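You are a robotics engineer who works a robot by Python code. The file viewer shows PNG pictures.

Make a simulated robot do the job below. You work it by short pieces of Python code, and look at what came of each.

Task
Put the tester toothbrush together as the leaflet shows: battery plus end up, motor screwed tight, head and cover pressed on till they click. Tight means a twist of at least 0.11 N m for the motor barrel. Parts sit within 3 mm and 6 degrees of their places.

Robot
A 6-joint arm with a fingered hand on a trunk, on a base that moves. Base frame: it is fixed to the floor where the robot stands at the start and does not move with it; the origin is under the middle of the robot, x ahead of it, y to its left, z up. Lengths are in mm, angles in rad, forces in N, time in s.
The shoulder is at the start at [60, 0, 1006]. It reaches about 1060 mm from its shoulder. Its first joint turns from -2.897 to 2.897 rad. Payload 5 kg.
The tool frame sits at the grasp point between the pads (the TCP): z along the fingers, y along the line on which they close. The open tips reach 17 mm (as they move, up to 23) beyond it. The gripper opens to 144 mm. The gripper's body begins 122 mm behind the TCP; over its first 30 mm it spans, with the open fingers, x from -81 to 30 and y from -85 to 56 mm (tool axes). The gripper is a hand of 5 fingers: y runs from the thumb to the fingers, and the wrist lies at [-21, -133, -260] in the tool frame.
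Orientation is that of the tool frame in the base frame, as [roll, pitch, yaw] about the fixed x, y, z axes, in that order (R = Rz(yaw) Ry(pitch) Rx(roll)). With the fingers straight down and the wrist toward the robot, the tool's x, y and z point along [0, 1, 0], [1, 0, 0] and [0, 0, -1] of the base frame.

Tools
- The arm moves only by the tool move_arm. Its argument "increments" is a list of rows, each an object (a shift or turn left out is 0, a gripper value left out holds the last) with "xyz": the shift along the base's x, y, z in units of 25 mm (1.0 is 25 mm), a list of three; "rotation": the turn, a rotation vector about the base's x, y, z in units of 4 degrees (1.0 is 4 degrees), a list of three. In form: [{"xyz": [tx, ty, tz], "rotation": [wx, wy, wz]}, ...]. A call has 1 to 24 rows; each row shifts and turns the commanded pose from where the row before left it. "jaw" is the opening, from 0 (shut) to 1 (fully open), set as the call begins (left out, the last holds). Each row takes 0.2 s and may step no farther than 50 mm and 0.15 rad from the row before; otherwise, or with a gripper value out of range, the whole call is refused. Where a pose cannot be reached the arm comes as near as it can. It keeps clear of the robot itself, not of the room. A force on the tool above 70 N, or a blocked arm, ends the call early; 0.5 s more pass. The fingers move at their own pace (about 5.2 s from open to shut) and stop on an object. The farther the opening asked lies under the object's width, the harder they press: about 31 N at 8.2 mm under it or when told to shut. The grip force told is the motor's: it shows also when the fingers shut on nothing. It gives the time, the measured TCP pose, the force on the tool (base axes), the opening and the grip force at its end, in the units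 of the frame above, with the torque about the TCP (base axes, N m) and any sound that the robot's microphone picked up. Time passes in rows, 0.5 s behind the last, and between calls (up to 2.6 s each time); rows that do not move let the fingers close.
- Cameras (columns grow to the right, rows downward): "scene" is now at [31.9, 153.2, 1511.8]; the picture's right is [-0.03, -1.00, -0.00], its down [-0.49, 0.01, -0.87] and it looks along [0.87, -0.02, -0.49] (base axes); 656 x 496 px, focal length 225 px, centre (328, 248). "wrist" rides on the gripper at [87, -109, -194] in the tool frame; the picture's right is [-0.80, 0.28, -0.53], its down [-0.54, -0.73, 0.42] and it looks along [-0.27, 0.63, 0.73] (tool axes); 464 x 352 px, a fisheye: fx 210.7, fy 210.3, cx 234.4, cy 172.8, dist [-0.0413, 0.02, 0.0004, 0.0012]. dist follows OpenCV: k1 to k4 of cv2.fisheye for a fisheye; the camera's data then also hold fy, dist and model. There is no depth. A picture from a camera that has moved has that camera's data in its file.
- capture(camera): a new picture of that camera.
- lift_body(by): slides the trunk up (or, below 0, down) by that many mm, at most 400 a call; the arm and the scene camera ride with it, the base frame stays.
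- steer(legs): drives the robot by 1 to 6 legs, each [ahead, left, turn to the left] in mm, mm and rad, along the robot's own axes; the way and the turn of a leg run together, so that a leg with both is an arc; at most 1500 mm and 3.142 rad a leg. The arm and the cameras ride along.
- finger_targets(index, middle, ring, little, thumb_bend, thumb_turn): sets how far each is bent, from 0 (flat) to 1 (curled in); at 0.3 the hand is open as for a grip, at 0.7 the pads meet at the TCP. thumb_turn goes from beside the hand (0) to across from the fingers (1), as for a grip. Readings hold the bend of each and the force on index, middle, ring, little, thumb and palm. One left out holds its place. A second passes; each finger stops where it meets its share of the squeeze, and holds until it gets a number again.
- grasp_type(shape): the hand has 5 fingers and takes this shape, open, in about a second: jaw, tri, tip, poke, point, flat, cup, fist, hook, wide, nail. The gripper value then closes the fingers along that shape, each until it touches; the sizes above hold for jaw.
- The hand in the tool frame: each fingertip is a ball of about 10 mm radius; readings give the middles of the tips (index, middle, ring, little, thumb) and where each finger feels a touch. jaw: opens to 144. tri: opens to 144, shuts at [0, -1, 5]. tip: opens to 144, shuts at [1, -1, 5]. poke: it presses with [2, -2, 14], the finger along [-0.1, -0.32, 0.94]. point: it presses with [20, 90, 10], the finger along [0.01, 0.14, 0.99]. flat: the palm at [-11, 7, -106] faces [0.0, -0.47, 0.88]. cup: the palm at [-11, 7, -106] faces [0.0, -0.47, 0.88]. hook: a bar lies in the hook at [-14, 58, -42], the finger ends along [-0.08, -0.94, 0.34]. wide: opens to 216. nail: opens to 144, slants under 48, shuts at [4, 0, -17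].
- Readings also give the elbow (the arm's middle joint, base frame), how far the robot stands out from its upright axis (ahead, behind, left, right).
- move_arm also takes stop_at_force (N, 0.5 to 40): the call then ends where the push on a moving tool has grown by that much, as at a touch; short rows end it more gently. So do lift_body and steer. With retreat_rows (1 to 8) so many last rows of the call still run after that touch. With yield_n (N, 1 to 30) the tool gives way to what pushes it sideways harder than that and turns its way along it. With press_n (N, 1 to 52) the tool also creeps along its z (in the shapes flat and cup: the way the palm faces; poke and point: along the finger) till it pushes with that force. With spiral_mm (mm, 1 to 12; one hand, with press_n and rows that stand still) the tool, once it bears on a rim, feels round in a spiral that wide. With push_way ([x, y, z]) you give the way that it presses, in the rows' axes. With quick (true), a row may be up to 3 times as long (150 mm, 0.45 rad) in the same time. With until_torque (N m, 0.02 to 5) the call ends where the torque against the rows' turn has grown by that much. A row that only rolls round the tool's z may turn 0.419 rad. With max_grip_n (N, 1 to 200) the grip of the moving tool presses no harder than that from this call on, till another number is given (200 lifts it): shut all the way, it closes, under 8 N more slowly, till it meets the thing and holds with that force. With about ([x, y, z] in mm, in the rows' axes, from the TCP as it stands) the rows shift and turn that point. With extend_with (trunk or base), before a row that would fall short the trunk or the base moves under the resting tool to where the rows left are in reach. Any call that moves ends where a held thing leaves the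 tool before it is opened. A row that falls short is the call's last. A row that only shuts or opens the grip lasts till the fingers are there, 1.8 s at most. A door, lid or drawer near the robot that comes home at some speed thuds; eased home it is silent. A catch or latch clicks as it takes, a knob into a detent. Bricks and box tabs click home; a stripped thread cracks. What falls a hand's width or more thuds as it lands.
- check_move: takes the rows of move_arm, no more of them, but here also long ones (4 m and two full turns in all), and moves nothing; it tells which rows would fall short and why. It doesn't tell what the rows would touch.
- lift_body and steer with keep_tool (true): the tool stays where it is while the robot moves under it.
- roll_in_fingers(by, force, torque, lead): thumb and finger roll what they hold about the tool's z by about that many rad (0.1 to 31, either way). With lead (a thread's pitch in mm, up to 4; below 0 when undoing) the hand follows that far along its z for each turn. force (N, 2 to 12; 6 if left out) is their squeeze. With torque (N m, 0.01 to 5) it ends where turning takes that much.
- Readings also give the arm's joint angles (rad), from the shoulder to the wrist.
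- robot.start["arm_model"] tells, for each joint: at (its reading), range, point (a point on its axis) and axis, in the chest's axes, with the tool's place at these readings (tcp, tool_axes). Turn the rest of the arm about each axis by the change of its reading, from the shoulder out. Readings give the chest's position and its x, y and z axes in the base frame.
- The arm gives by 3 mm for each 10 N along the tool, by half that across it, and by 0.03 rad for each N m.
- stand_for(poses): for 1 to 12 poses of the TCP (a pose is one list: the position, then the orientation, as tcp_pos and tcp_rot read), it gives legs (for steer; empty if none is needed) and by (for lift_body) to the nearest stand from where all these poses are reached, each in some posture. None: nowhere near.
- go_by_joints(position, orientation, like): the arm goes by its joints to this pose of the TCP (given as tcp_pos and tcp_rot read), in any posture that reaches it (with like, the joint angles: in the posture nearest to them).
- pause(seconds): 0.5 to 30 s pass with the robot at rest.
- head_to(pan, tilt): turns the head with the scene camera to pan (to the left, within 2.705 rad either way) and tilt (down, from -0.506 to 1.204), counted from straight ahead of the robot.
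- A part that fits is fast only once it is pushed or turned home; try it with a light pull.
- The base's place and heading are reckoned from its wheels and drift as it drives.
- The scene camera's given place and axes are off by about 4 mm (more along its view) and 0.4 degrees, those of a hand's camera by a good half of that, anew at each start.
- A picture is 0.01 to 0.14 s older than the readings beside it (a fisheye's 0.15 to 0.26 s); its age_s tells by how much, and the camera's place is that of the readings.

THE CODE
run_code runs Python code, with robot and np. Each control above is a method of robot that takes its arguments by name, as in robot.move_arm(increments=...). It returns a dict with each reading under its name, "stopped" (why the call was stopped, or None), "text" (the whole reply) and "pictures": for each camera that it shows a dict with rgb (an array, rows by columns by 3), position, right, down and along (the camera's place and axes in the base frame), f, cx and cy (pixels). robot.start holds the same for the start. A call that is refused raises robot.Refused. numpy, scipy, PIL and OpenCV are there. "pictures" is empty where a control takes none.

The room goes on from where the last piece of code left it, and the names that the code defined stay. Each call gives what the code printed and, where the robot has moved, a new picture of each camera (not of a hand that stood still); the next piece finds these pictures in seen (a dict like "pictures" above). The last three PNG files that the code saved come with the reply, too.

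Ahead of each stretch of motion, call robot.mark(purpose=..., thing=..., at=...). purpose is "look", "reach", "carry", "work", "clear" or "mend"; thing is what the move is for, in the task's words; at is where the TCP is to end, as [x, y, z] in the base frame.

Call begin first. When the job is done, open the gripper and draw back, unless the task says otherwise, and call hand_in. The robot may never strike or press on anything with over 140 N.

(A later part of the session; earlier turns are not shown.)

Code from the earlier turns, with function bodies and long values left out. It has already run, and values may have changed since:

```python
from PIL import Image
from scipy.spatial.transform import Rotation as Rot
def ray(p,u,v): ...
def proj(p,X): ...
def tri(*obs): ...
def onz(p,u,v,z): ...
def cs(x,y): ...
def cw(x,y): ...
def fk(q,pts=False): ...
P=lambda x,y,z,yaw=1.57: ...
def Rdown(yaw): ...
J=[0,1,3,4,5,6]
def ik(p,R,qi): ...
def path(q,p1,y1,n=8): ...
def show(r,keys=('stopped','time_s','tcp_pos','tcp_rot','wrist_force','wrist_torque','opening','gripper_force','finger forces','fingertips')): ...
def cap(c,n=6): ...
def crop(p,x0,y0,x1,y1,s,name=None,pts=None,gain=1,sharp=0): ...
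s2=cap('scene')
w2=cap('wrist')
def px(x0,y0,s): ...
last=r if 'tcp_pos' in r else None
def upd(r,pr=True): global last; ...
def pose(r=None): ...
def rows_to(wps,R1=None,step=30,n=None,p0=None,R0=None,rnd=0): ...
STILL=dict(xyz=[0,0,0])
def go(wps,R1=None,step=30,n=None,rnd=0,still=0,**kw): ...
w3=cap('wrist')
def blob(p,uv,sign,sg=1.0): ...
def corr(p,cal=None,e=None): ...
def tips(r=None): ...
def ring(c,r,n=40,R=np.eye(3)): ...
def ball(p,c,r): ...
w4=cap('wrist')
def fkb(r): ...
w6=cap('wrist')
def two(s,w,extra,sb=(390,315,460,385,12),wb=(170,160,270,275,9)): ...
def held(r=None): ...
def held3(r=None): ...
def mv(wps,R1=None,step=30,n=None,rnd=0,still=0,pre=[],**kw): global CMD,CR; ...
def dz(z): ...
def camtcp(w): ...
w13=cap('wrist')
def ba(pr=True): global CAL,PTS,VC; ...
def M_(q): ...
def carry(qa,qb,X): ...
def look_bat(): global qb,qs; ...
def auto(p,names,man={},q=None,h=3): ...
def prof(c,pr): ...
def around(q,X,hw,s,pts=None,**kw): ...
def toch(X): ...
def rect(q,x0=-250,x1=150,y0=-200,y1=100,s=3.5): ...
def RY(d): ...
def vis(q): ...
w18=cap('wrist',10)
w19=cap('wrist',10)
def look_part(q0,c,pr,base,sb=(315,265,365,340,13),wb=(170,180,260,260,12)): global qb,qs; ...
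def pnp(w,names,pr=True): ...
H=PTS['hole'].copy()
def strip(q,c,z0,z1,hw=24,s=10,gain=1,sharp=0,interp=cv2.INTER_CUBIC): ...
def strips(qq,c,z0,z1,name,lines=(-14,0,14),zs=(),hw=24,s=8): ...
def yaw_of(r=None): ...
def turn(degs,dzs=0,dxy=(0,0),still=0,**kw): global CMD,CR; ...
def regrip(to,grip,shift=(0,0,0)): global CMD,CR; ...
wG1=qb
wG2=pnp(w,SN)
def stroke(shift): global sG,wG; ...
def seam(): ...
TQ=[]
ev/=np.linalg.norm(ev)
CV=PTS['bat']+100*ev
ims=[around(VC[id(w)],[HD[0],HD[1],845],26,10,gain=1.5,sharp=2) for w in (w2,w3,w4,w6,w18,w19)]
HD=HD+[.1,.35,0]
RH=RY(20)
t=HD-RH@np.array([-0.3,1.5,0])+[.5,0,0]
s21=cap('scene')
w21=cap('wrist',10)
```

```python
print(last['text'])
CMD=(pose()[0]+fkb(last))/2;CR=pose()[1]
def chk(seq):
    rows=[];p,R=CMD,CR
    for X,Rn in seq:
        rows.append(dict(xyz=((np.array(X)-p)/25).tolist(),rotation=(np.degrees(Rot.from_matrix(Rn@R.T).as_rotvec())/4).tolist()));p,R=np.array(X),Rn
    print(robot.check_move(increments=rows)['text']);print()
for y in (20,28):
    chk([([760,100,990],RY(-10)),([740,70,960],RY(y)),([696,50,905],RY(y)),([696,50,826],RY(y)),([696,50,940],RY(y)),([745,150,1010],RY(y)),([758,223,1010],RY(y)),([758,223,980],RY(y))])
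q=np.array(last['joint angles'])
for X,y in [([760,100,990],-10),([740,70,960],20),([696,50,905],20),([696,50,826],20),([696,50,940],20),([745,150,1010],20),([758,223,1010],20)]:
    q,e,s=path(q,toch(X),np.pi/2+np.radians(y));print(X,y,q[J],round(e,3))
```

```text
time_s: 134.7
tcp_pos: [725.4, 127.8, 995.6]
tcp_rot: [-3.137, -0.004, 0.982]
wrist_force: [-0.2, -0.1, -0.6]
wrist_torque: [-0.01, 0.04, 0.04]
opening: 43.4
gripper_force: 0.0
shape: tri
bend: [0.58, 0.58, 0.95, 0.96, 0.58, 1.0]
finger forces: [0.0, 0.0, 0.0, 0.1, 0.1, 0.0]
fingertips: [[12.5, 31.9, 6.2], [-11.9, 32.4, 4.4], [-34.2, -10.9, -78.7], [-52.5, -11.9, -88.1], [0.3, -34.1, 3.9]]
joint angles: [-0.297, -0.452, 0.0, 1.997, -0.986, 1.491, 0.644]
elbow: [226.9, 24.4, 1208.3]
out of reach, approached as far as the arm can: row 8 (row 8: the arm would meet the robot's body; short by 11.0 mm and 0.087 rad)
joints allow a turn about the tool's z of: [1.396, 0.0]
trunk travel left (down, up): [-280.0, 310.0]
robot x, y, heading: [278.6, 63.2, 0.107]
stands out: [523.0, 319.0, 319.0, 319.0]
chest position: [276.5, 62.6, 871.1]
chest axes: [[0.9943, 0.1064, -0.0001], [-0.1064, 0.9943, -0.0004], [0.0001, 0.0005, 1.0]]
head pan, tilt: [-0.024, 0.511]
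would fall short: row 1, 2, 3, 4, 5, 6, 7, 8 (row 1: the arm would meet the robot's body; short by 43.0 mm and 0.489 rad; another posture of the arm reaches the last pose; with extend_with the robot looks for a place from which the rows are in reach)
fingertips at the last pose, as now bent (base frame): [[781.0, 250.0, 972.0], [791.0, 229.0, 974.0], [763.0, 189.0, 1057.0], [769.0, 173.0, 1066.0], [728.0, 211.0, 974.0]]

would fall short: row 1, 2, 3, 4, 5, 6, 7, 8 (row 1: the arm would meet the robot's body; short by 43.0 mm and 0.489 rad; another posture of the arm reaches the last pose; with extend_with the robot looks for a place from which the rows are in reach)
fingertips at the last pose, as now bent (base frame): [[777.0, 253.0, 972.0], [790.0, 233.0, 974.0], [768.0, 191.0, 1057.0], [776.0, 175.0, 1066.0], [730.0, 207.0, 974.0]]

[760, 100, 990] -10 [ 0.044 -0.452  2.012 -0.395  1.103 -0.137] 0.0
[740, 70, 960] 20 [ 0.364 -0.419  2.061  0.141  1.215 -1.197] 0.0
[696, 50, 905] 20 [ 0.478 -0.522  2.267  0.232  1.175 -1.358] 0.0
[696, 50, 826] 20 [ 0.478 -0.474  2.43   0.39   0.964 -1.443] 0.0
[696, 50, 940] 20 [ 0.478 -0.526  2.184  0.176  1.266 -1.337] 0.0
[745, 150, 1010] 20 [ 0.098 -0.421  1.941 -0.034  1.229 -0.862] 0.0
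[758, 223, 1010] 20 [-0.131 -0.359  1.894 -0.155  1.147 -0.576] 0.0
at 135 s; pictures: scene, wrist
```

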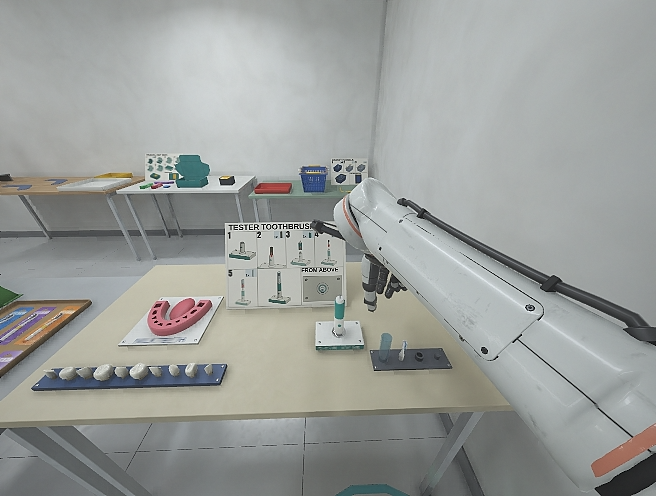

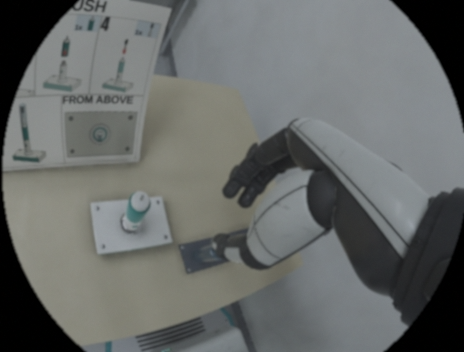

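```python
q21=pnp(w21,['SFL','SFR','SBL','SBR','RFL','RBL','L1','L2','L3','L4'])
r=upd(robot.steer(legs=[[-60,0,0]],keep_tool=True));print(r['robot x, y, heading'],r['chest position'])
CMD=(pose()[0]+fkb(last))/2;CR=pose()[1]
Cx=np.array(last['chest axes']);Cp=np.array(last['chest position'])
chk([([696,50,965],RY(5)),([696,50,905],RY(20)),([696,50,826],RY(20)),([696,50,960],RY(20)),([730,130,1015],RY(20)),([758,223,1015],RY(20)),([758,223,980],RY(20)),([758,223,1065],RY(20)),([691,100,1000],RY(50)),([691,100,885],RY(60)),([691,100,1050],RY(60)),([758,223,1135],RY(60))])
s22=cap('scene');w22=cap('wrist',10)
_=crop(corr(w22),60,0,400,352,3,'c.png',gain=1.5,sharp=1.5,pts=np.array(list(PTS.values())))
_=crop(corr(s22),295,250,455,370,7,'a.png',pts=np.array(list(PTS.values())))
```

```text
pnp [-1.3  2.1  1.4] [ 0.04 -0.04 -0.28] rms 0.19 ['SFL', 'SFR', 'SBL', 'SBR', 'RFL', 'RBL', 'L1', 'L2', 'L3', 'L4']
time_s: 136.4
tcp_pos: [725.9, 127.8, 995.6]
tcp_rot: [-3.137, -0.004, 0.982]
wrist_force: [-0.3, -0.3, 1.0]
wrist_torque: [-0.01, -0.01, -0.01]
opening: 43.4
gripper_force: 0.1
bend: [0.58, 0.58, 0.95, 0.96, 0.58, 1.0]
finger forces: [0.0, 0.1, 0.0, 0.0, 0.0, 0.0]
fingertips: [[12.5, 31.9, 6.2], [-11.9, 32.4, 4.4], [-34.2, -10.9, -78.7], [-52.5, -11.9, -88.1], [0.3, -34.1, 3.9]]
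joint angles: [-0.246, -0.288, 0.0, 1.869, -0.949, 1.421, 0.644]

[216.1, 52.4, 0.107] [216.5, 56.9, 870.1]
every row is in reach
fingertips at the last pose, as now bent (base frame): [[760.0, 257.0, 1129.0], [782.0, 248.0, 1130.0], [786.0, 200.0, 1214.0], [801.0, 191.0, 1223.0], [745.0, 193.0, 1131.0]]
at 136 s; pictures: scene, wrist, c.png, a.png
```

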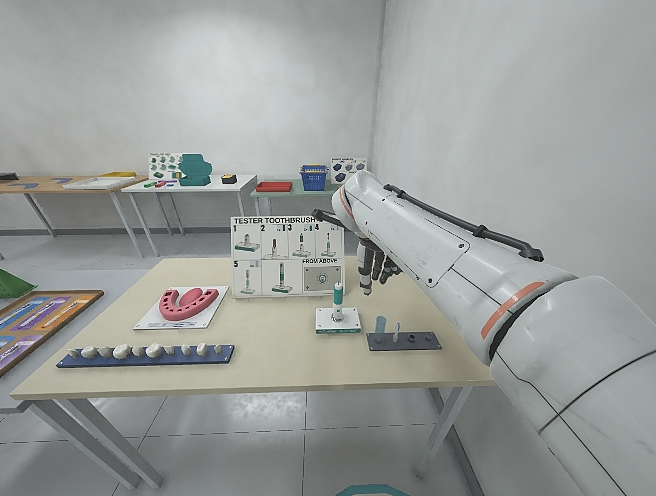

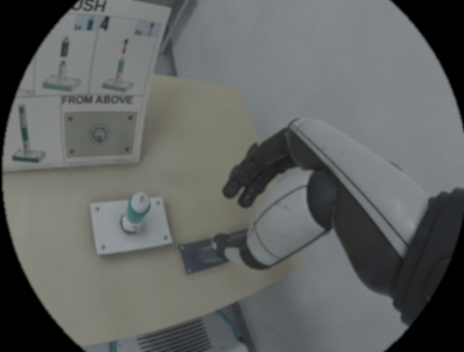

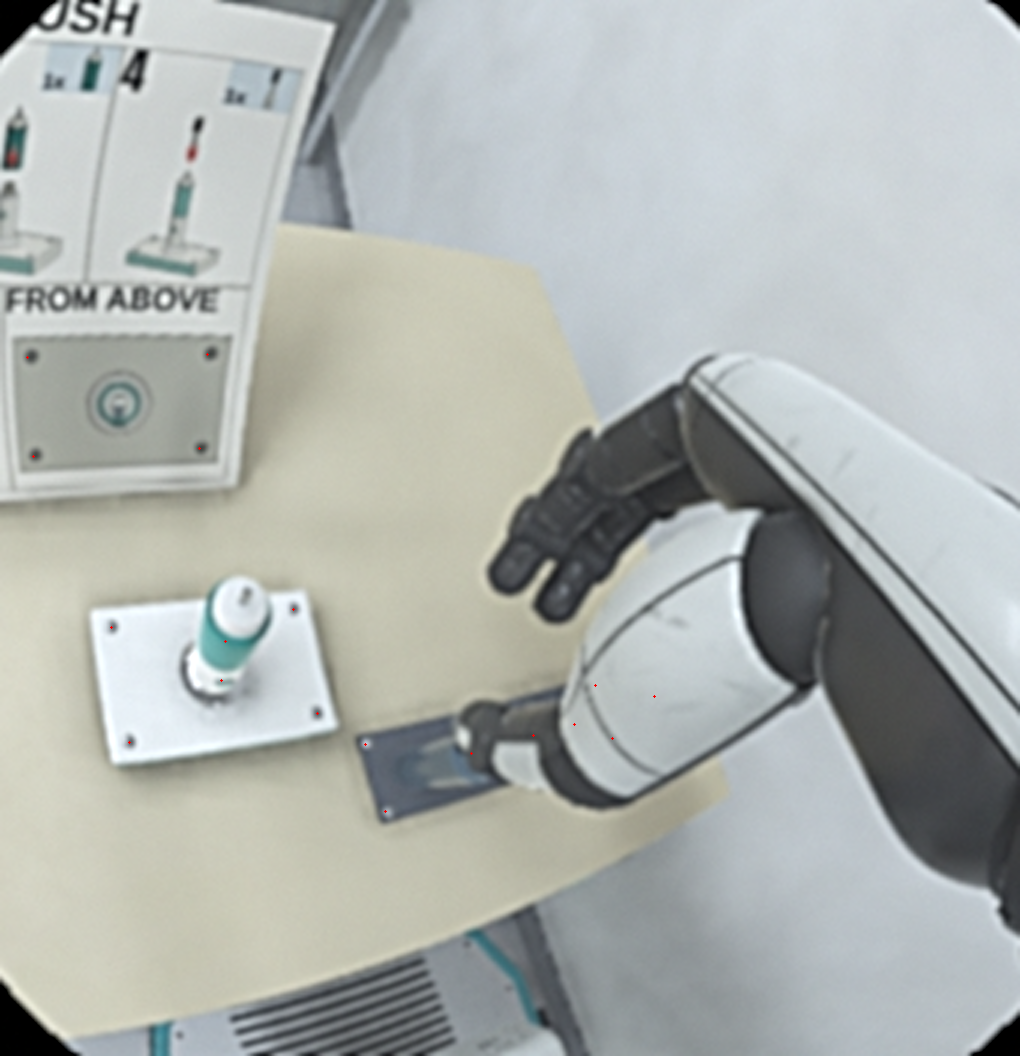

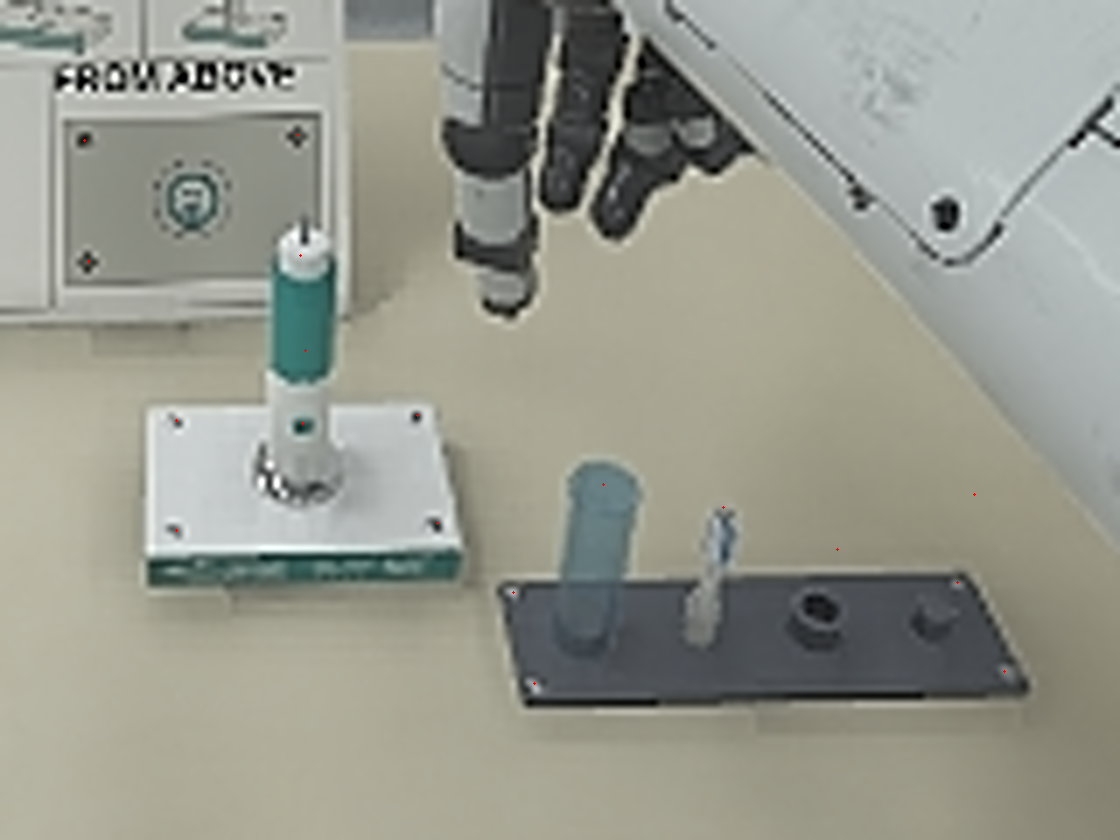

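```python
q22=pnp(w22,['SFL','SFR','SBL','SBR','RFL','RBL','L1','L2','L3','L4']);qs22=pnp(s22,['SFL','SFR','SBL','SBR','RFL','RBL','RFR','L1','L2','L3','button'])
t=HD-RH@np.array([-0.3,1.5,0])+[.5,0,0];t[2]=905
r=mv([[t[0],t[1],965],t],RH,n=11,rnd=40,still=2)
s23=cap('scene');w23=cap('wrist',10)
_=crop(corr(w23),60,0,400,352,3,'c.png',gain=1.5,sharp=1.5,pts=np.array(list(PTS.values())))
q23=pnp(w23,['SFL','SBR','RFL','L1','L2','L3','L4','button']);print(vis(q23)[0]-HD)
ax_=np.array([[H[0],H[1],z] for z in (950,955,960,965,970,975)])
ims=[around(q,[H[0],H[1],962],18,14,ax_,gain=1.4,sharp=1.5) for q in (q21,q22,q23,wG1,wG2)]+[around(qs22,[H[0],H[1],962],9,28,ax_)]
Image.fromarray(np.vstack([np.hstack(ims[:3]),np.hstack(ims[3:])])).save('a.png')
strips([qs22,q23,q22],H,880,990,'b.png',zs=[950,960,975],s=9)
```

```text
pnp [-0.1  1.2  0.1] [ 0.07 -0.03 -0.18] rms 0.19 ['SFL', 'SFR', 'SBL', 'SBR', 'RFL', 'RBL', 'L1', 'L2', 'L3', 'L4']
pnp [ 1.4 -0.2 -0.9] [0.02 0.01 0.09] rms 0.21 ['SFL', 'SFR', 'SBL', 'SBR', 'RFL', 'RBL', 'RFR', 'L1', 'L2', 'L3', 'button']
time_s: 139.8
tcp_pos: [695.8, 49.6, 905.8]
tcp_rot: [3.136, 0.006, 2.023]
wrist_force: [-0.2, -0.3, 0.7]
mean force: [-0.01, 0.06, -0.06]
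wrist_torque: [0.0, -0.03, -0.01]
opening: 43.4
gripper_force: 0.0
bend: [0.58, 0.58, 0.95, 0.96, 0.58, 1.0]
finger forces: [0.0, 0.0, 0.1, 0.1, 0.0, 0.0]
fingertips: [[12.5, 31.9, 6.2], [-11.9, 32.4, 4.4], [-34.2, -10.9, -78.7], [-52.5, -11.9, -88.1], [0.3, -34.1, 3.9]]
joint angles: [0.391, -0.365, 0.0, 2.154, 0.248, 1.065, -1.262]
joints allow a turn about the tool's z of: [0.349, -1.396]

cmd [695.786  50.405 905.   ] fk [696.246  51.212 905.025]
pnp [0.5 0.4 0.7] [ 0.09  0.02 -0.02] rms 0.16 ['SFL', 'SBR', 'RFL', 'L1', 'L2', 'L4', 'button']
[-0.034  0.361 50.873]
right = [ 0.024 -1.   ]
right = [ 0.58  -0.815]
right = [-0.453 -0.892]
at 140 s; pictures: scene, wrist, c.png, a.png, b.png
```

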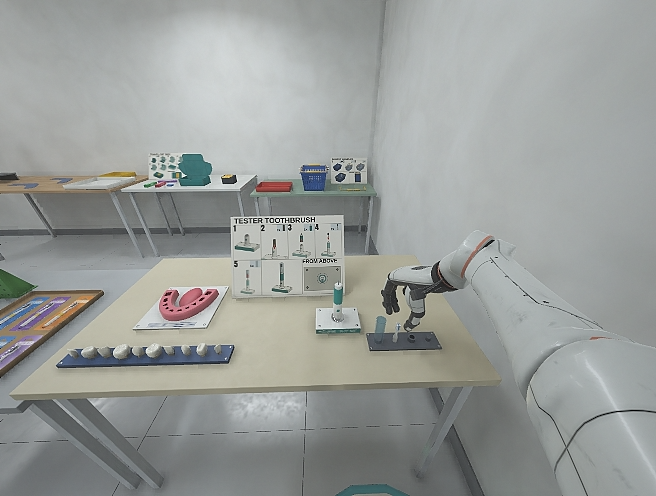

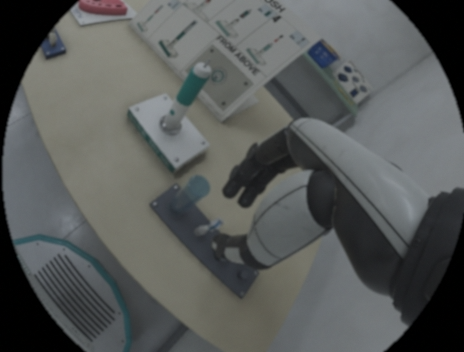

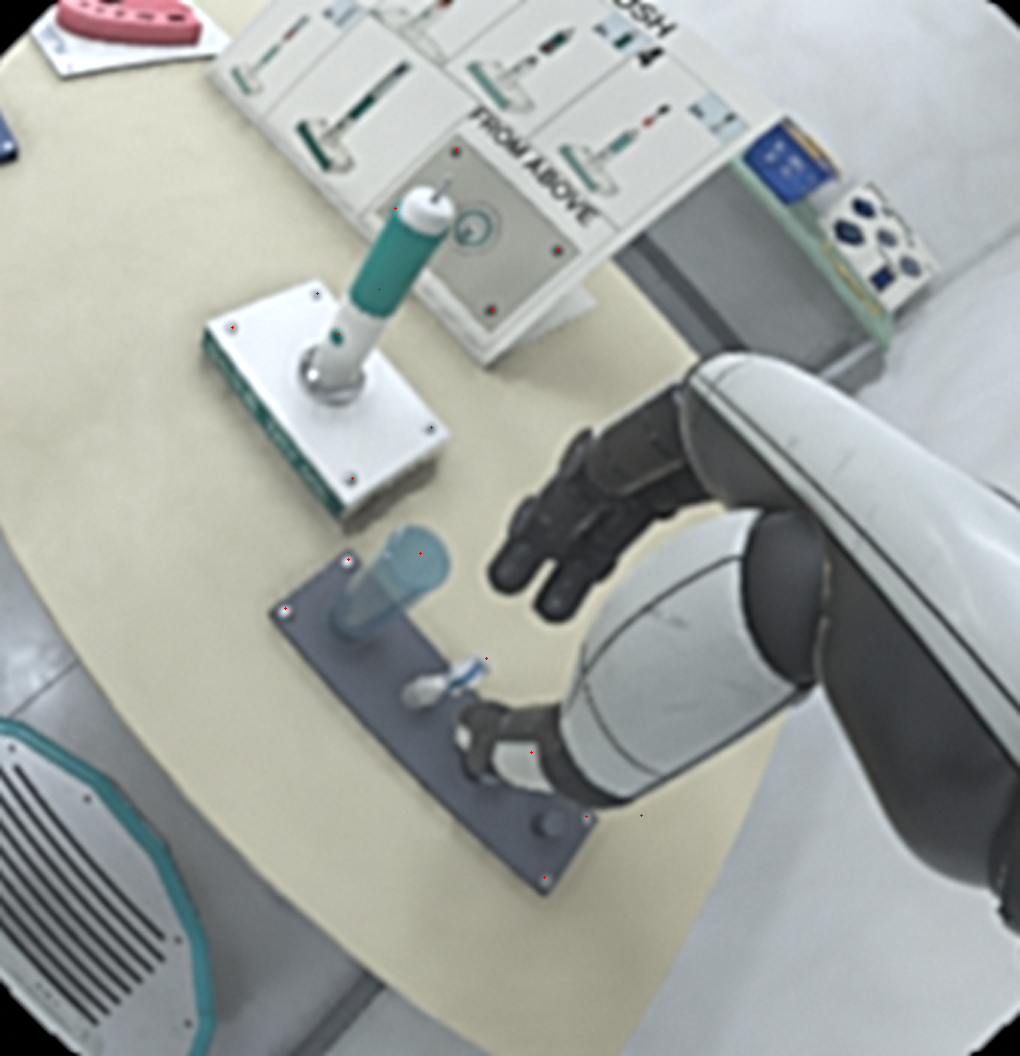

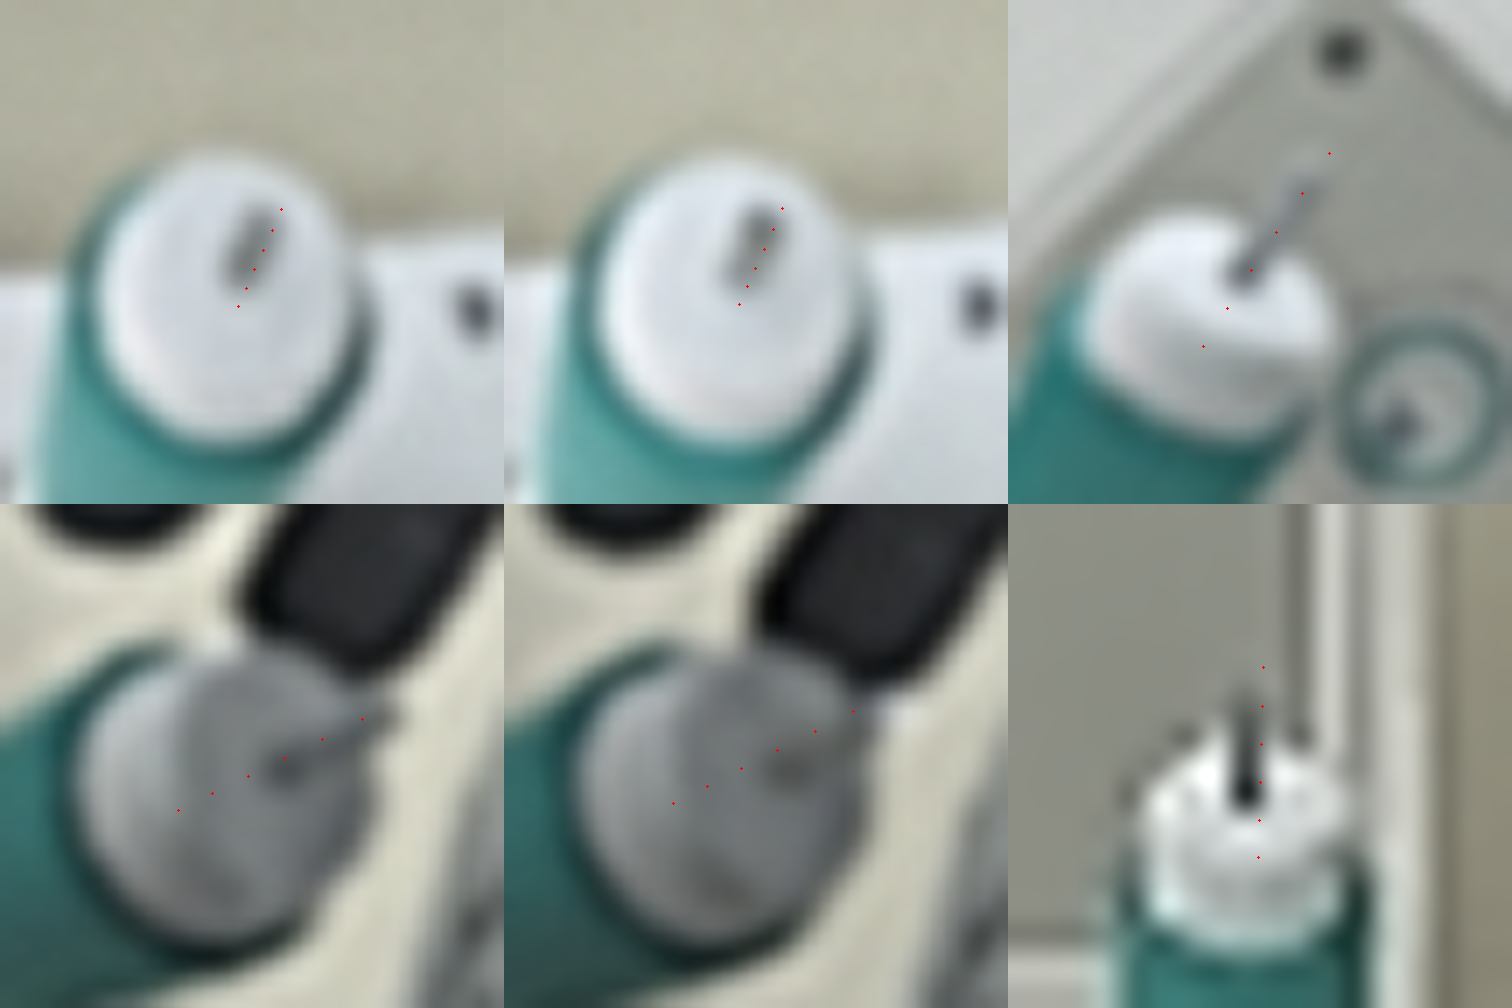

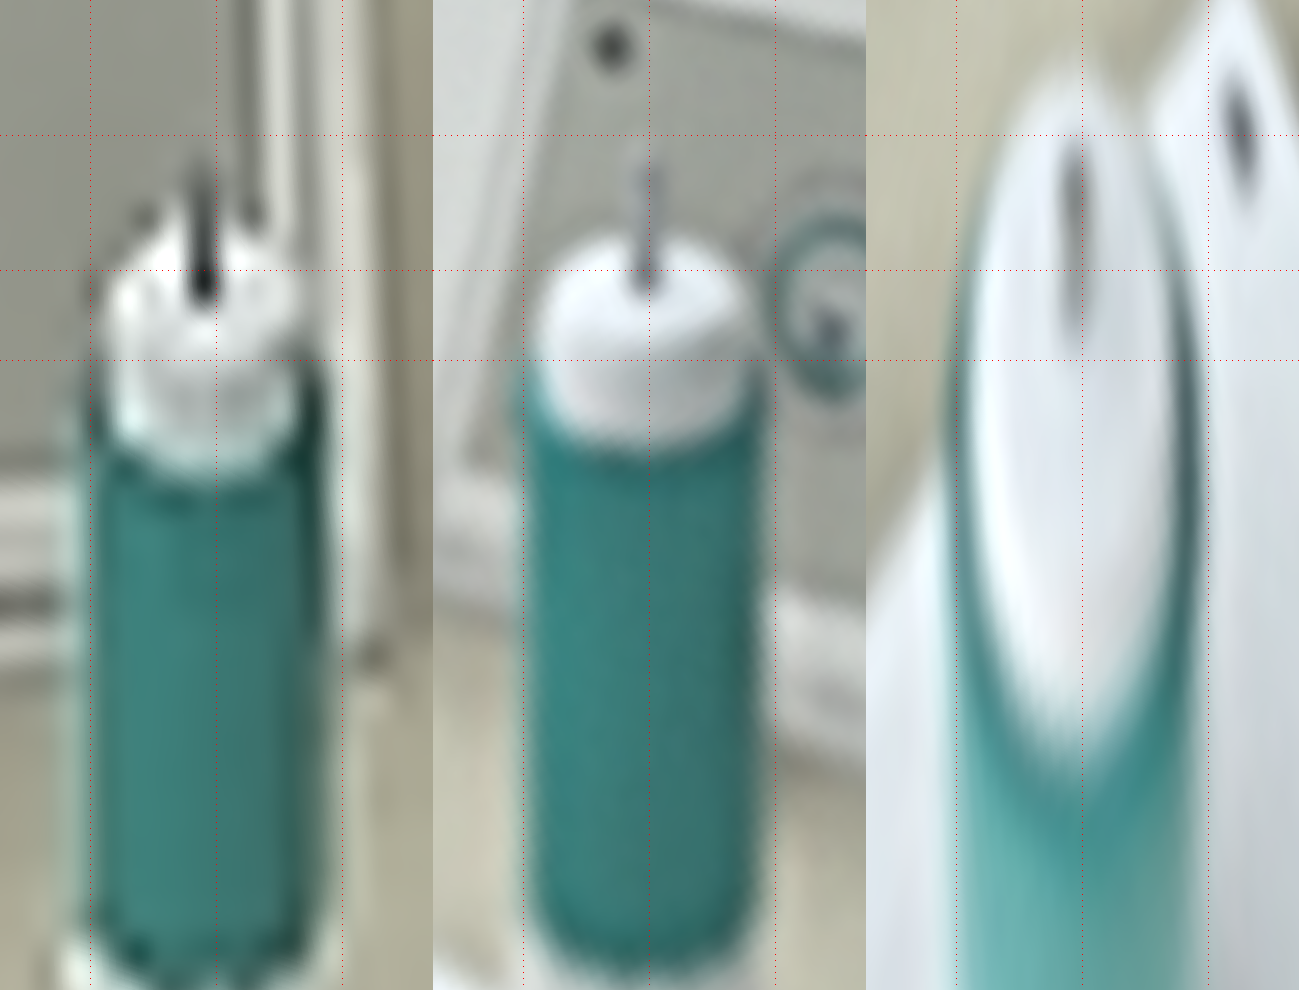

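```python
SH=np.array([H[0]+.6,H[1]+.7,973.5])
r=mv([CMD+[0,-.2,-78]],n=8,still=2)
s24=cap('scene');w24=cap('wrist',10)
_=crop(corr(w24),60,0,400,352,3,'c.png',gain=1.5,sharp=1.5,pts=np.array(list(PTS.values())))
q24=pnp(w24,['SFL','SBR','RFL','RFR','RBL','L1','L2','L3','L4','button']);g,ax=vis(q24);print(g,g-HD,ax)
PHD=[(806.2,7),(826,7),(881,2)]
_=crop(q24,170,160,280,275,9,'b.png',gain=1.6,sharp=1.5,pts=prof(HD,PHD))
_=crop(corr(s24),360,290,450,370,11,'a.png',pts=prof(HD,PHD))
```

```text
time_s: 141.8
tcp_pos: [695.2, 50.7, 828.8]
tcp_rot: [3.138, 0.004, 2.023]
wrist_force: [0.7, -0.6, 0.1]
mean force: [0.6, -0.21, -0.34]
wrist_torque: [0.0, -0.01, 0.01]
opening: 43.4
gripper_force: 0.1
bend: [0.58, 0.58, 0.95, 0.96, 0.58, 1.0]
finger forces: [0.1, 0.0, 0.0, 0.0, 0.1, 0.0]
fingertips: [[12.5, 31.9, 6.2], [-11.9, 32.4, 4.4], [-34.2, -10.9, -78.7], [-52.5, -11.9, -88.1], [0.3, -34.1, 3.9]]
joint angles: [0.389, -0.314, 0.0, 2.3, 0.405, 0.869, -1.347]
joints allow a turn about the tool's z of: [0.349, -1.571]

cmd [695.786  50.205 827.   ] fk [695.823  52.026 829.879]
pnp [-0.4 -1.7 -1.2] [ 0.16 -0.08  0.05] rms 0.26 ['SFL', 'SBR', 'RFL', 'RFR', 'RBL', 'L2', 'L4', 'button']
[696.055  51.931 830.245] [ -0.71    1.135 -26.397] [-0.006  0.002  1.   ]
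at 142 s; pictures: scene, wrist, c.png, b.png, a.png
```

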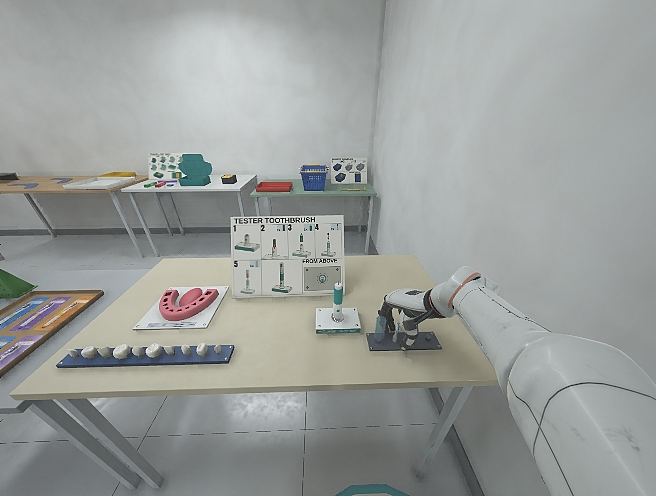

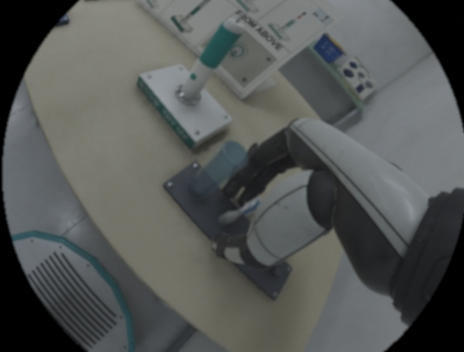

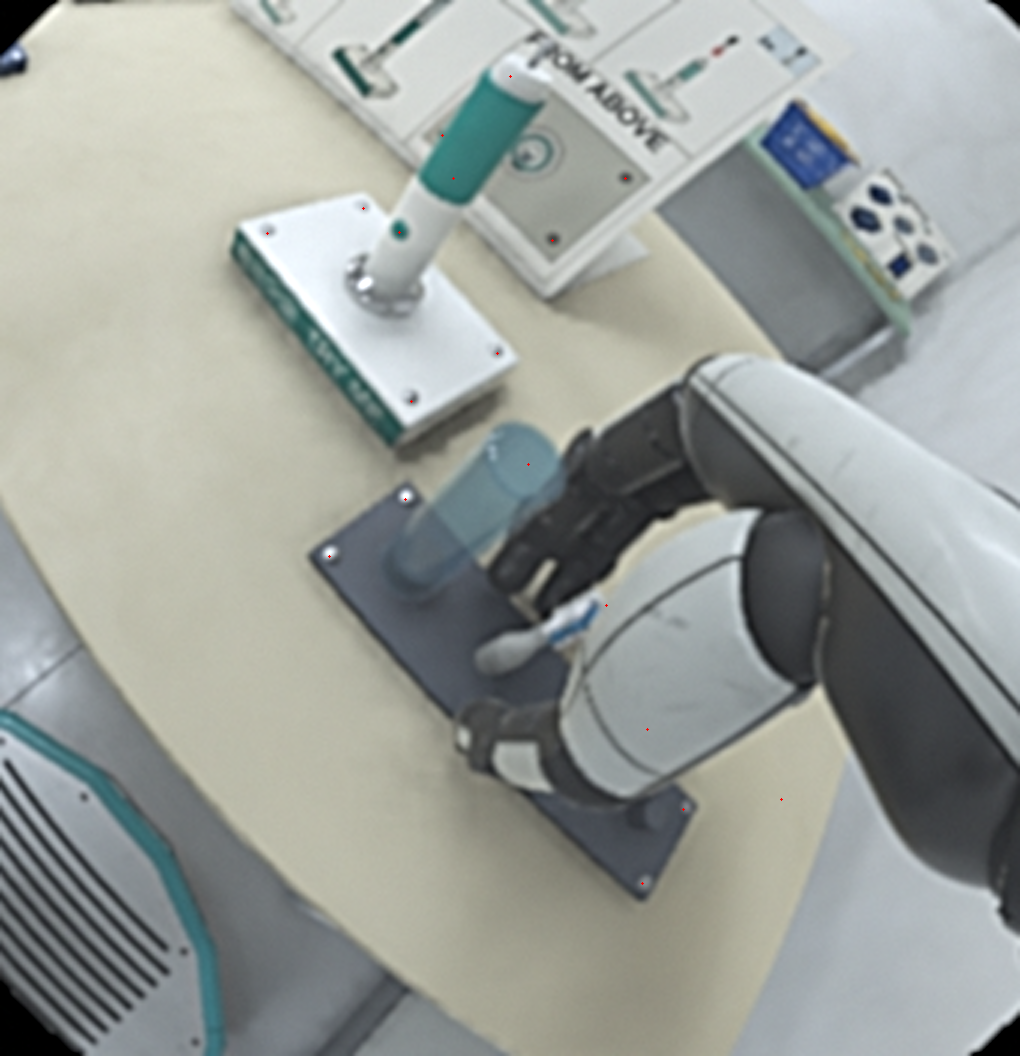

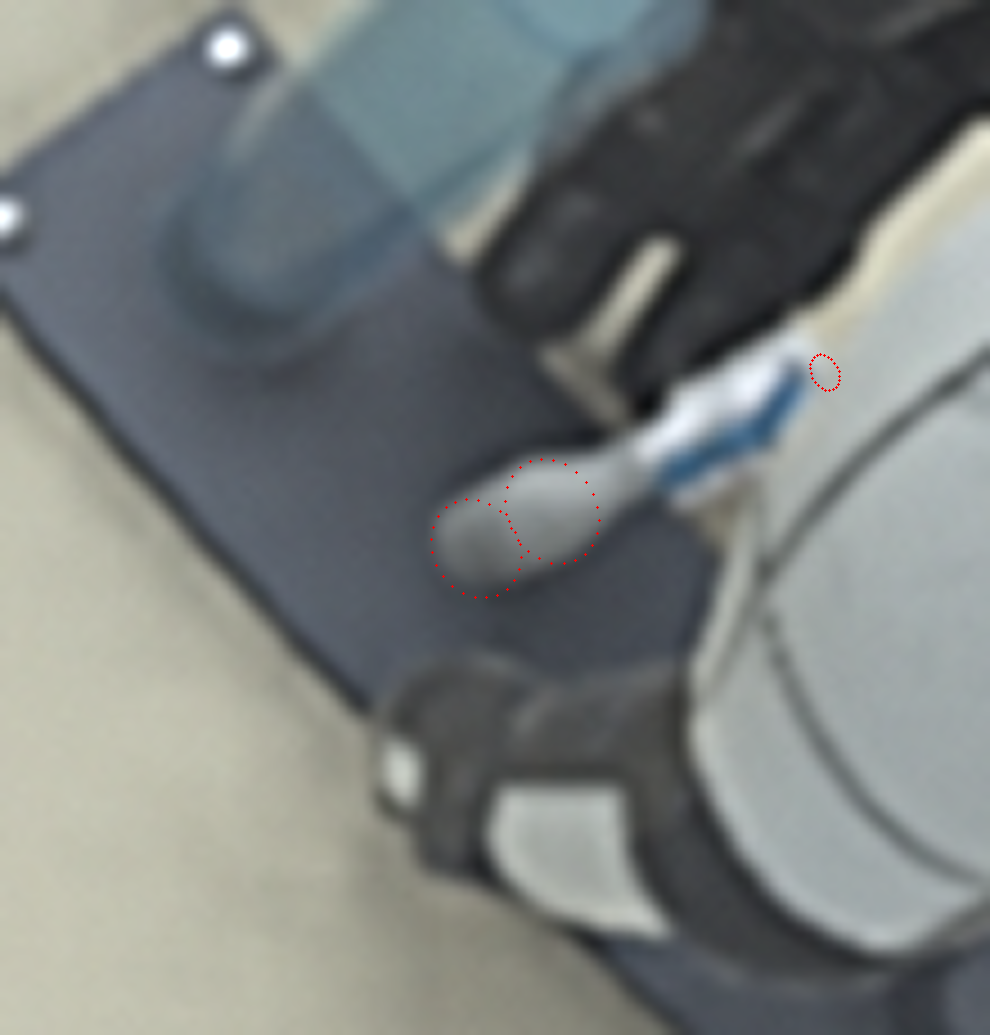

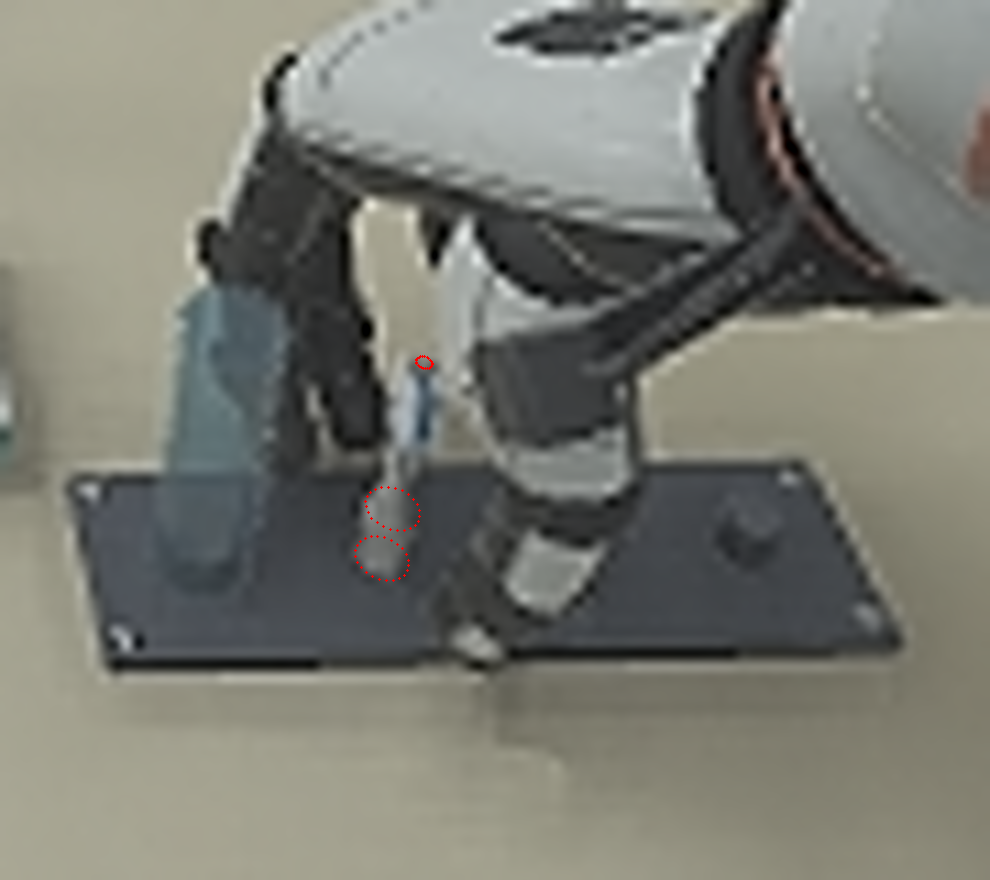

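```python
r=mv([CMD+[.6,-.9,-3.8]],n=2,still=8,jaw=0,max_grip_n=3)
s25=cap('scene');w25=cap('wrist',10);HN=['SFL','SBR','SFR','RFL','RFR','RBL','L2','L4','button']
q25=pnp(w25,HN);g,ax=vis(q25);print(g,g-HD,ax)
_=crop(q25,170,160,280,275,9,'b.png',gain=1.6,sharp=1.5,pts=prof(HD,PHD))
_=crop(corr(s25),360,290,450,370,11,'a.png',pts=prof(HD,PHD))
```

```text
time_s: 144.2
tcp_pos: [695.8, 49.0, 824.2]
tcp_rot: [3.138, 0.006, 2.023]
wrist_force: [-0.2, 0.4, 0.0]
mean force: [0.15, -0.08, 0.32]
wrist_torque: [-0.03, 0.0, -0.02]
opening: 1.9
gripper_force: 2.7
bend: [0.7, 0.7, 0.98, 0.99, 0.69, 1.0]
finger forces: [2.3, 0.7, 0.1, 0.0, 3.0, 0.0]
fingertips: [[13.1, 8.7, 7.1], [-11.6, 10.2, 5.5], [-34.3, -8.8, -85.1], [-50.9, -9.5, -92.9], [-1.2, -13.4, 3.9]]
touch: [[5.1, 4.0, 5.6], [-5.1, 5.0, 5.5], -, -, [0.8, -5.0, 3.8]]
joint angles: [0.391, -0.304, 0.0, 2.306, 0.419, 0.857, -1.36]
joints allow a turn about the tool's z of: [0.349, -1.571]

cmd [696.386  49.305 823.2  ] fk [696.524  51.195 824.199]
pnp [ 1.2 -0.5 -1.6] [ 0.16 -0.03  0.1 ] rms 0.14 ['SBR', 'RFL', 'RFR', 'RBL', 'L2', 'L4', 'button']
[697.438  51.21  824.93 ] [  0.673   0.414 -31.711] [-0.008  0.001  1.   ]
at 144 s; pictures: scene, wrist, b.png, a.png
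```

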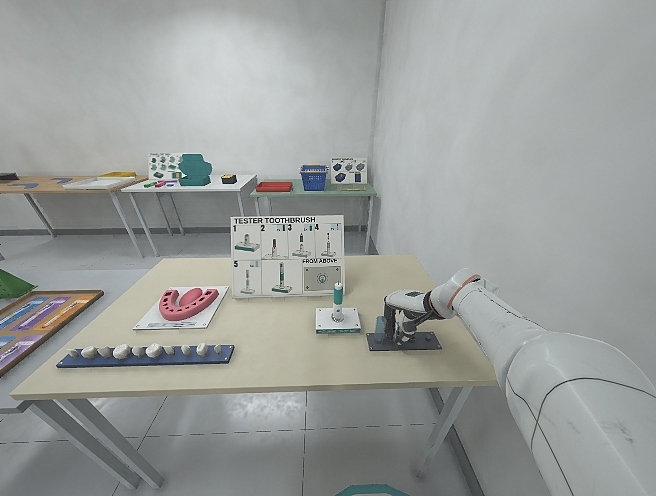

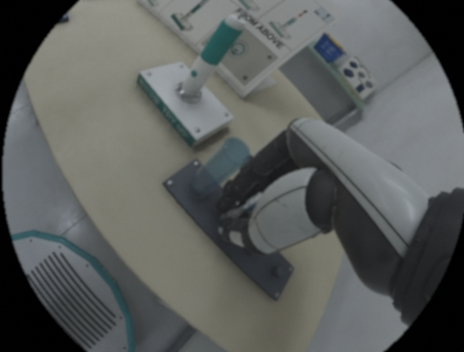

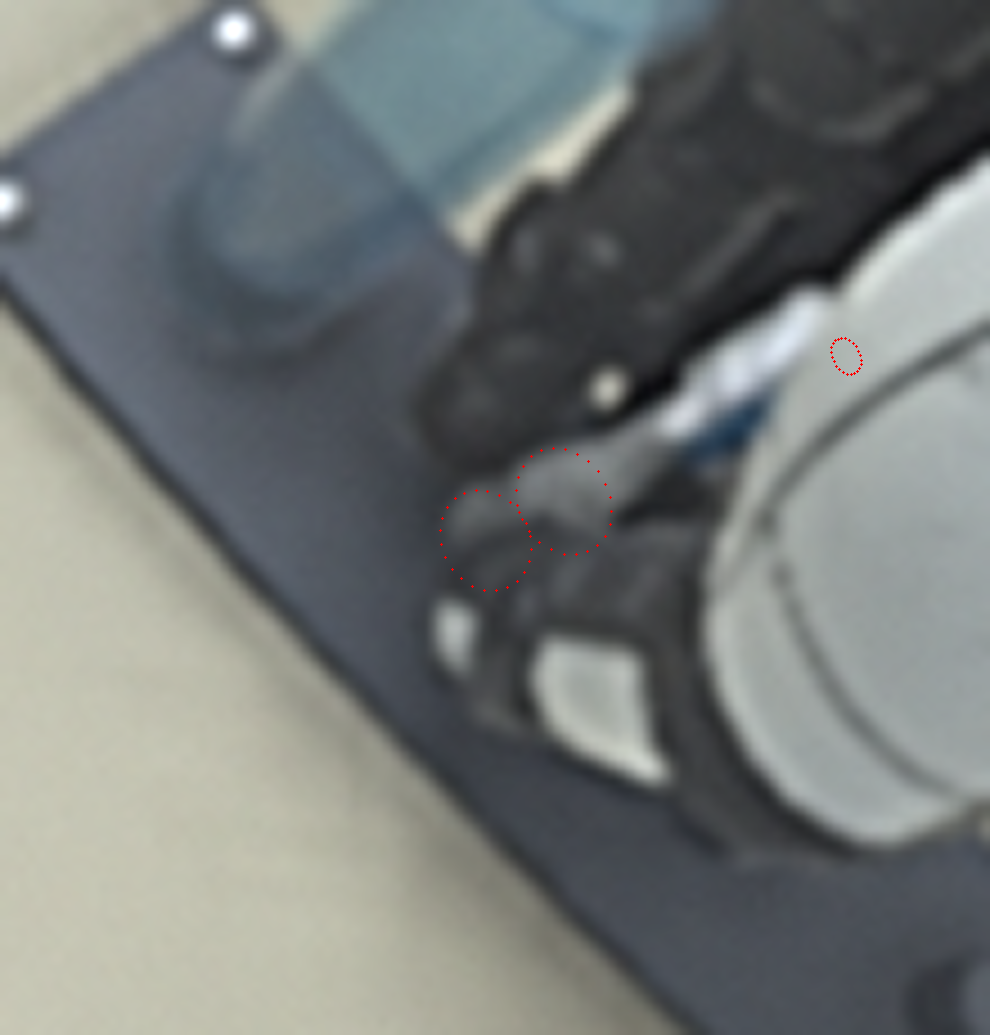

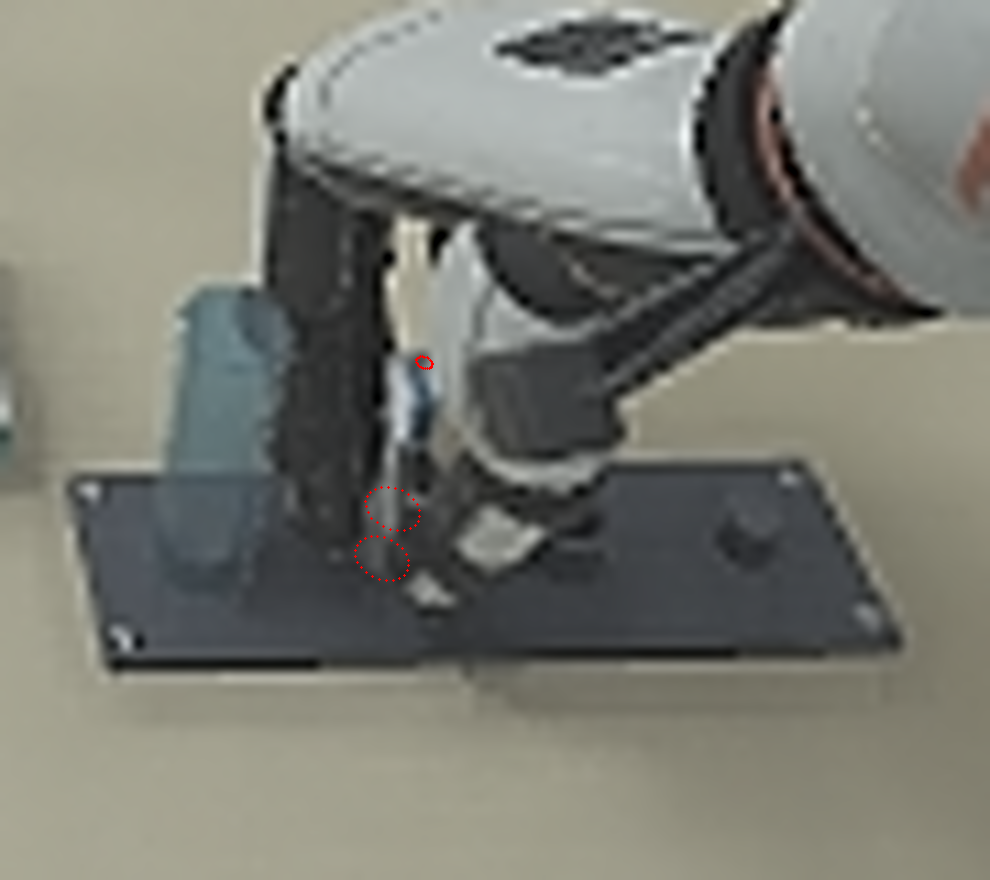

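```python
robot.mark(purpose='carry',thing='brush head',at=[758,223,978])
r=mv([CMD+[-.4,-.3,7]],n=3)
s26=cap('scene');w26=cap('wrist',10);q26=pnp(w26,HN);g,ax=vis(q26);print(g,g-HD,ax)
ex=np.vstack([ring(carry(q25,q26,np.array([HD[0],HD[1],z])),rr,24) for z,rr in PHD])
_=crop(q26,170,160,280,275,9,'b.png',gain=2.2,sharp=1.5,pts=ex)
_=crop(corr(s26),360,290,450,370,11,'a.png',pts=ex,gain=1.3)
```

```text
time_s: 145.1
tcp_pos: [696.3, 48.9, 829.3]
tcp_rot: [3.138, 0.006, 2.021]
wrist_force: [-0.4, 0.9, -0.5]
wrist_torque: [0.05, 0.02, 0.04]
opening: 1.9
gripper_force: 3.1
bend: [0.7, 0.7, 0.98, 0.99, 0.69, 1.0]
finger forces: [2.2, 0.7, 0.0, 0.1, 3.0, 0.0]
fingertips: [[13.1, 8.7, 7.1], [-11.6, 10.2, 5.5], [-34.3, -8.8, -85.1], [-52.1, -10.1, -92.9], [-0.5, -13.6, 4.4]]
touch: [[6.4, 4.6, 4.4], [-5.2, 4.4, 5.1], -, -, [0.7, -4.8, 4.0]]
joint angles: [0.391, -0.309, 0.0, 2.295, 0.405, 0.871, -1.349]
joints allow a turn about the tool's z of: [0.349, -1.571]

cmd [695.986  49.005 830.2  ] fk [697.151  50.985 830.245]
pnp [ 0.2  0.2 -1.6] [ 0.15 -0.05  0.04] rms 0.27 ['SBR', 'SFR', 'RFL', 'RFR', 'RBL', 'L2', 'L4', 'button']
[697.463  50.905 829.606] [  0.698   0.109 -27.035] [-0.007  0.001  1.   ]
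at 145 s; pictures: scene, wrist, b.png, a.png
```

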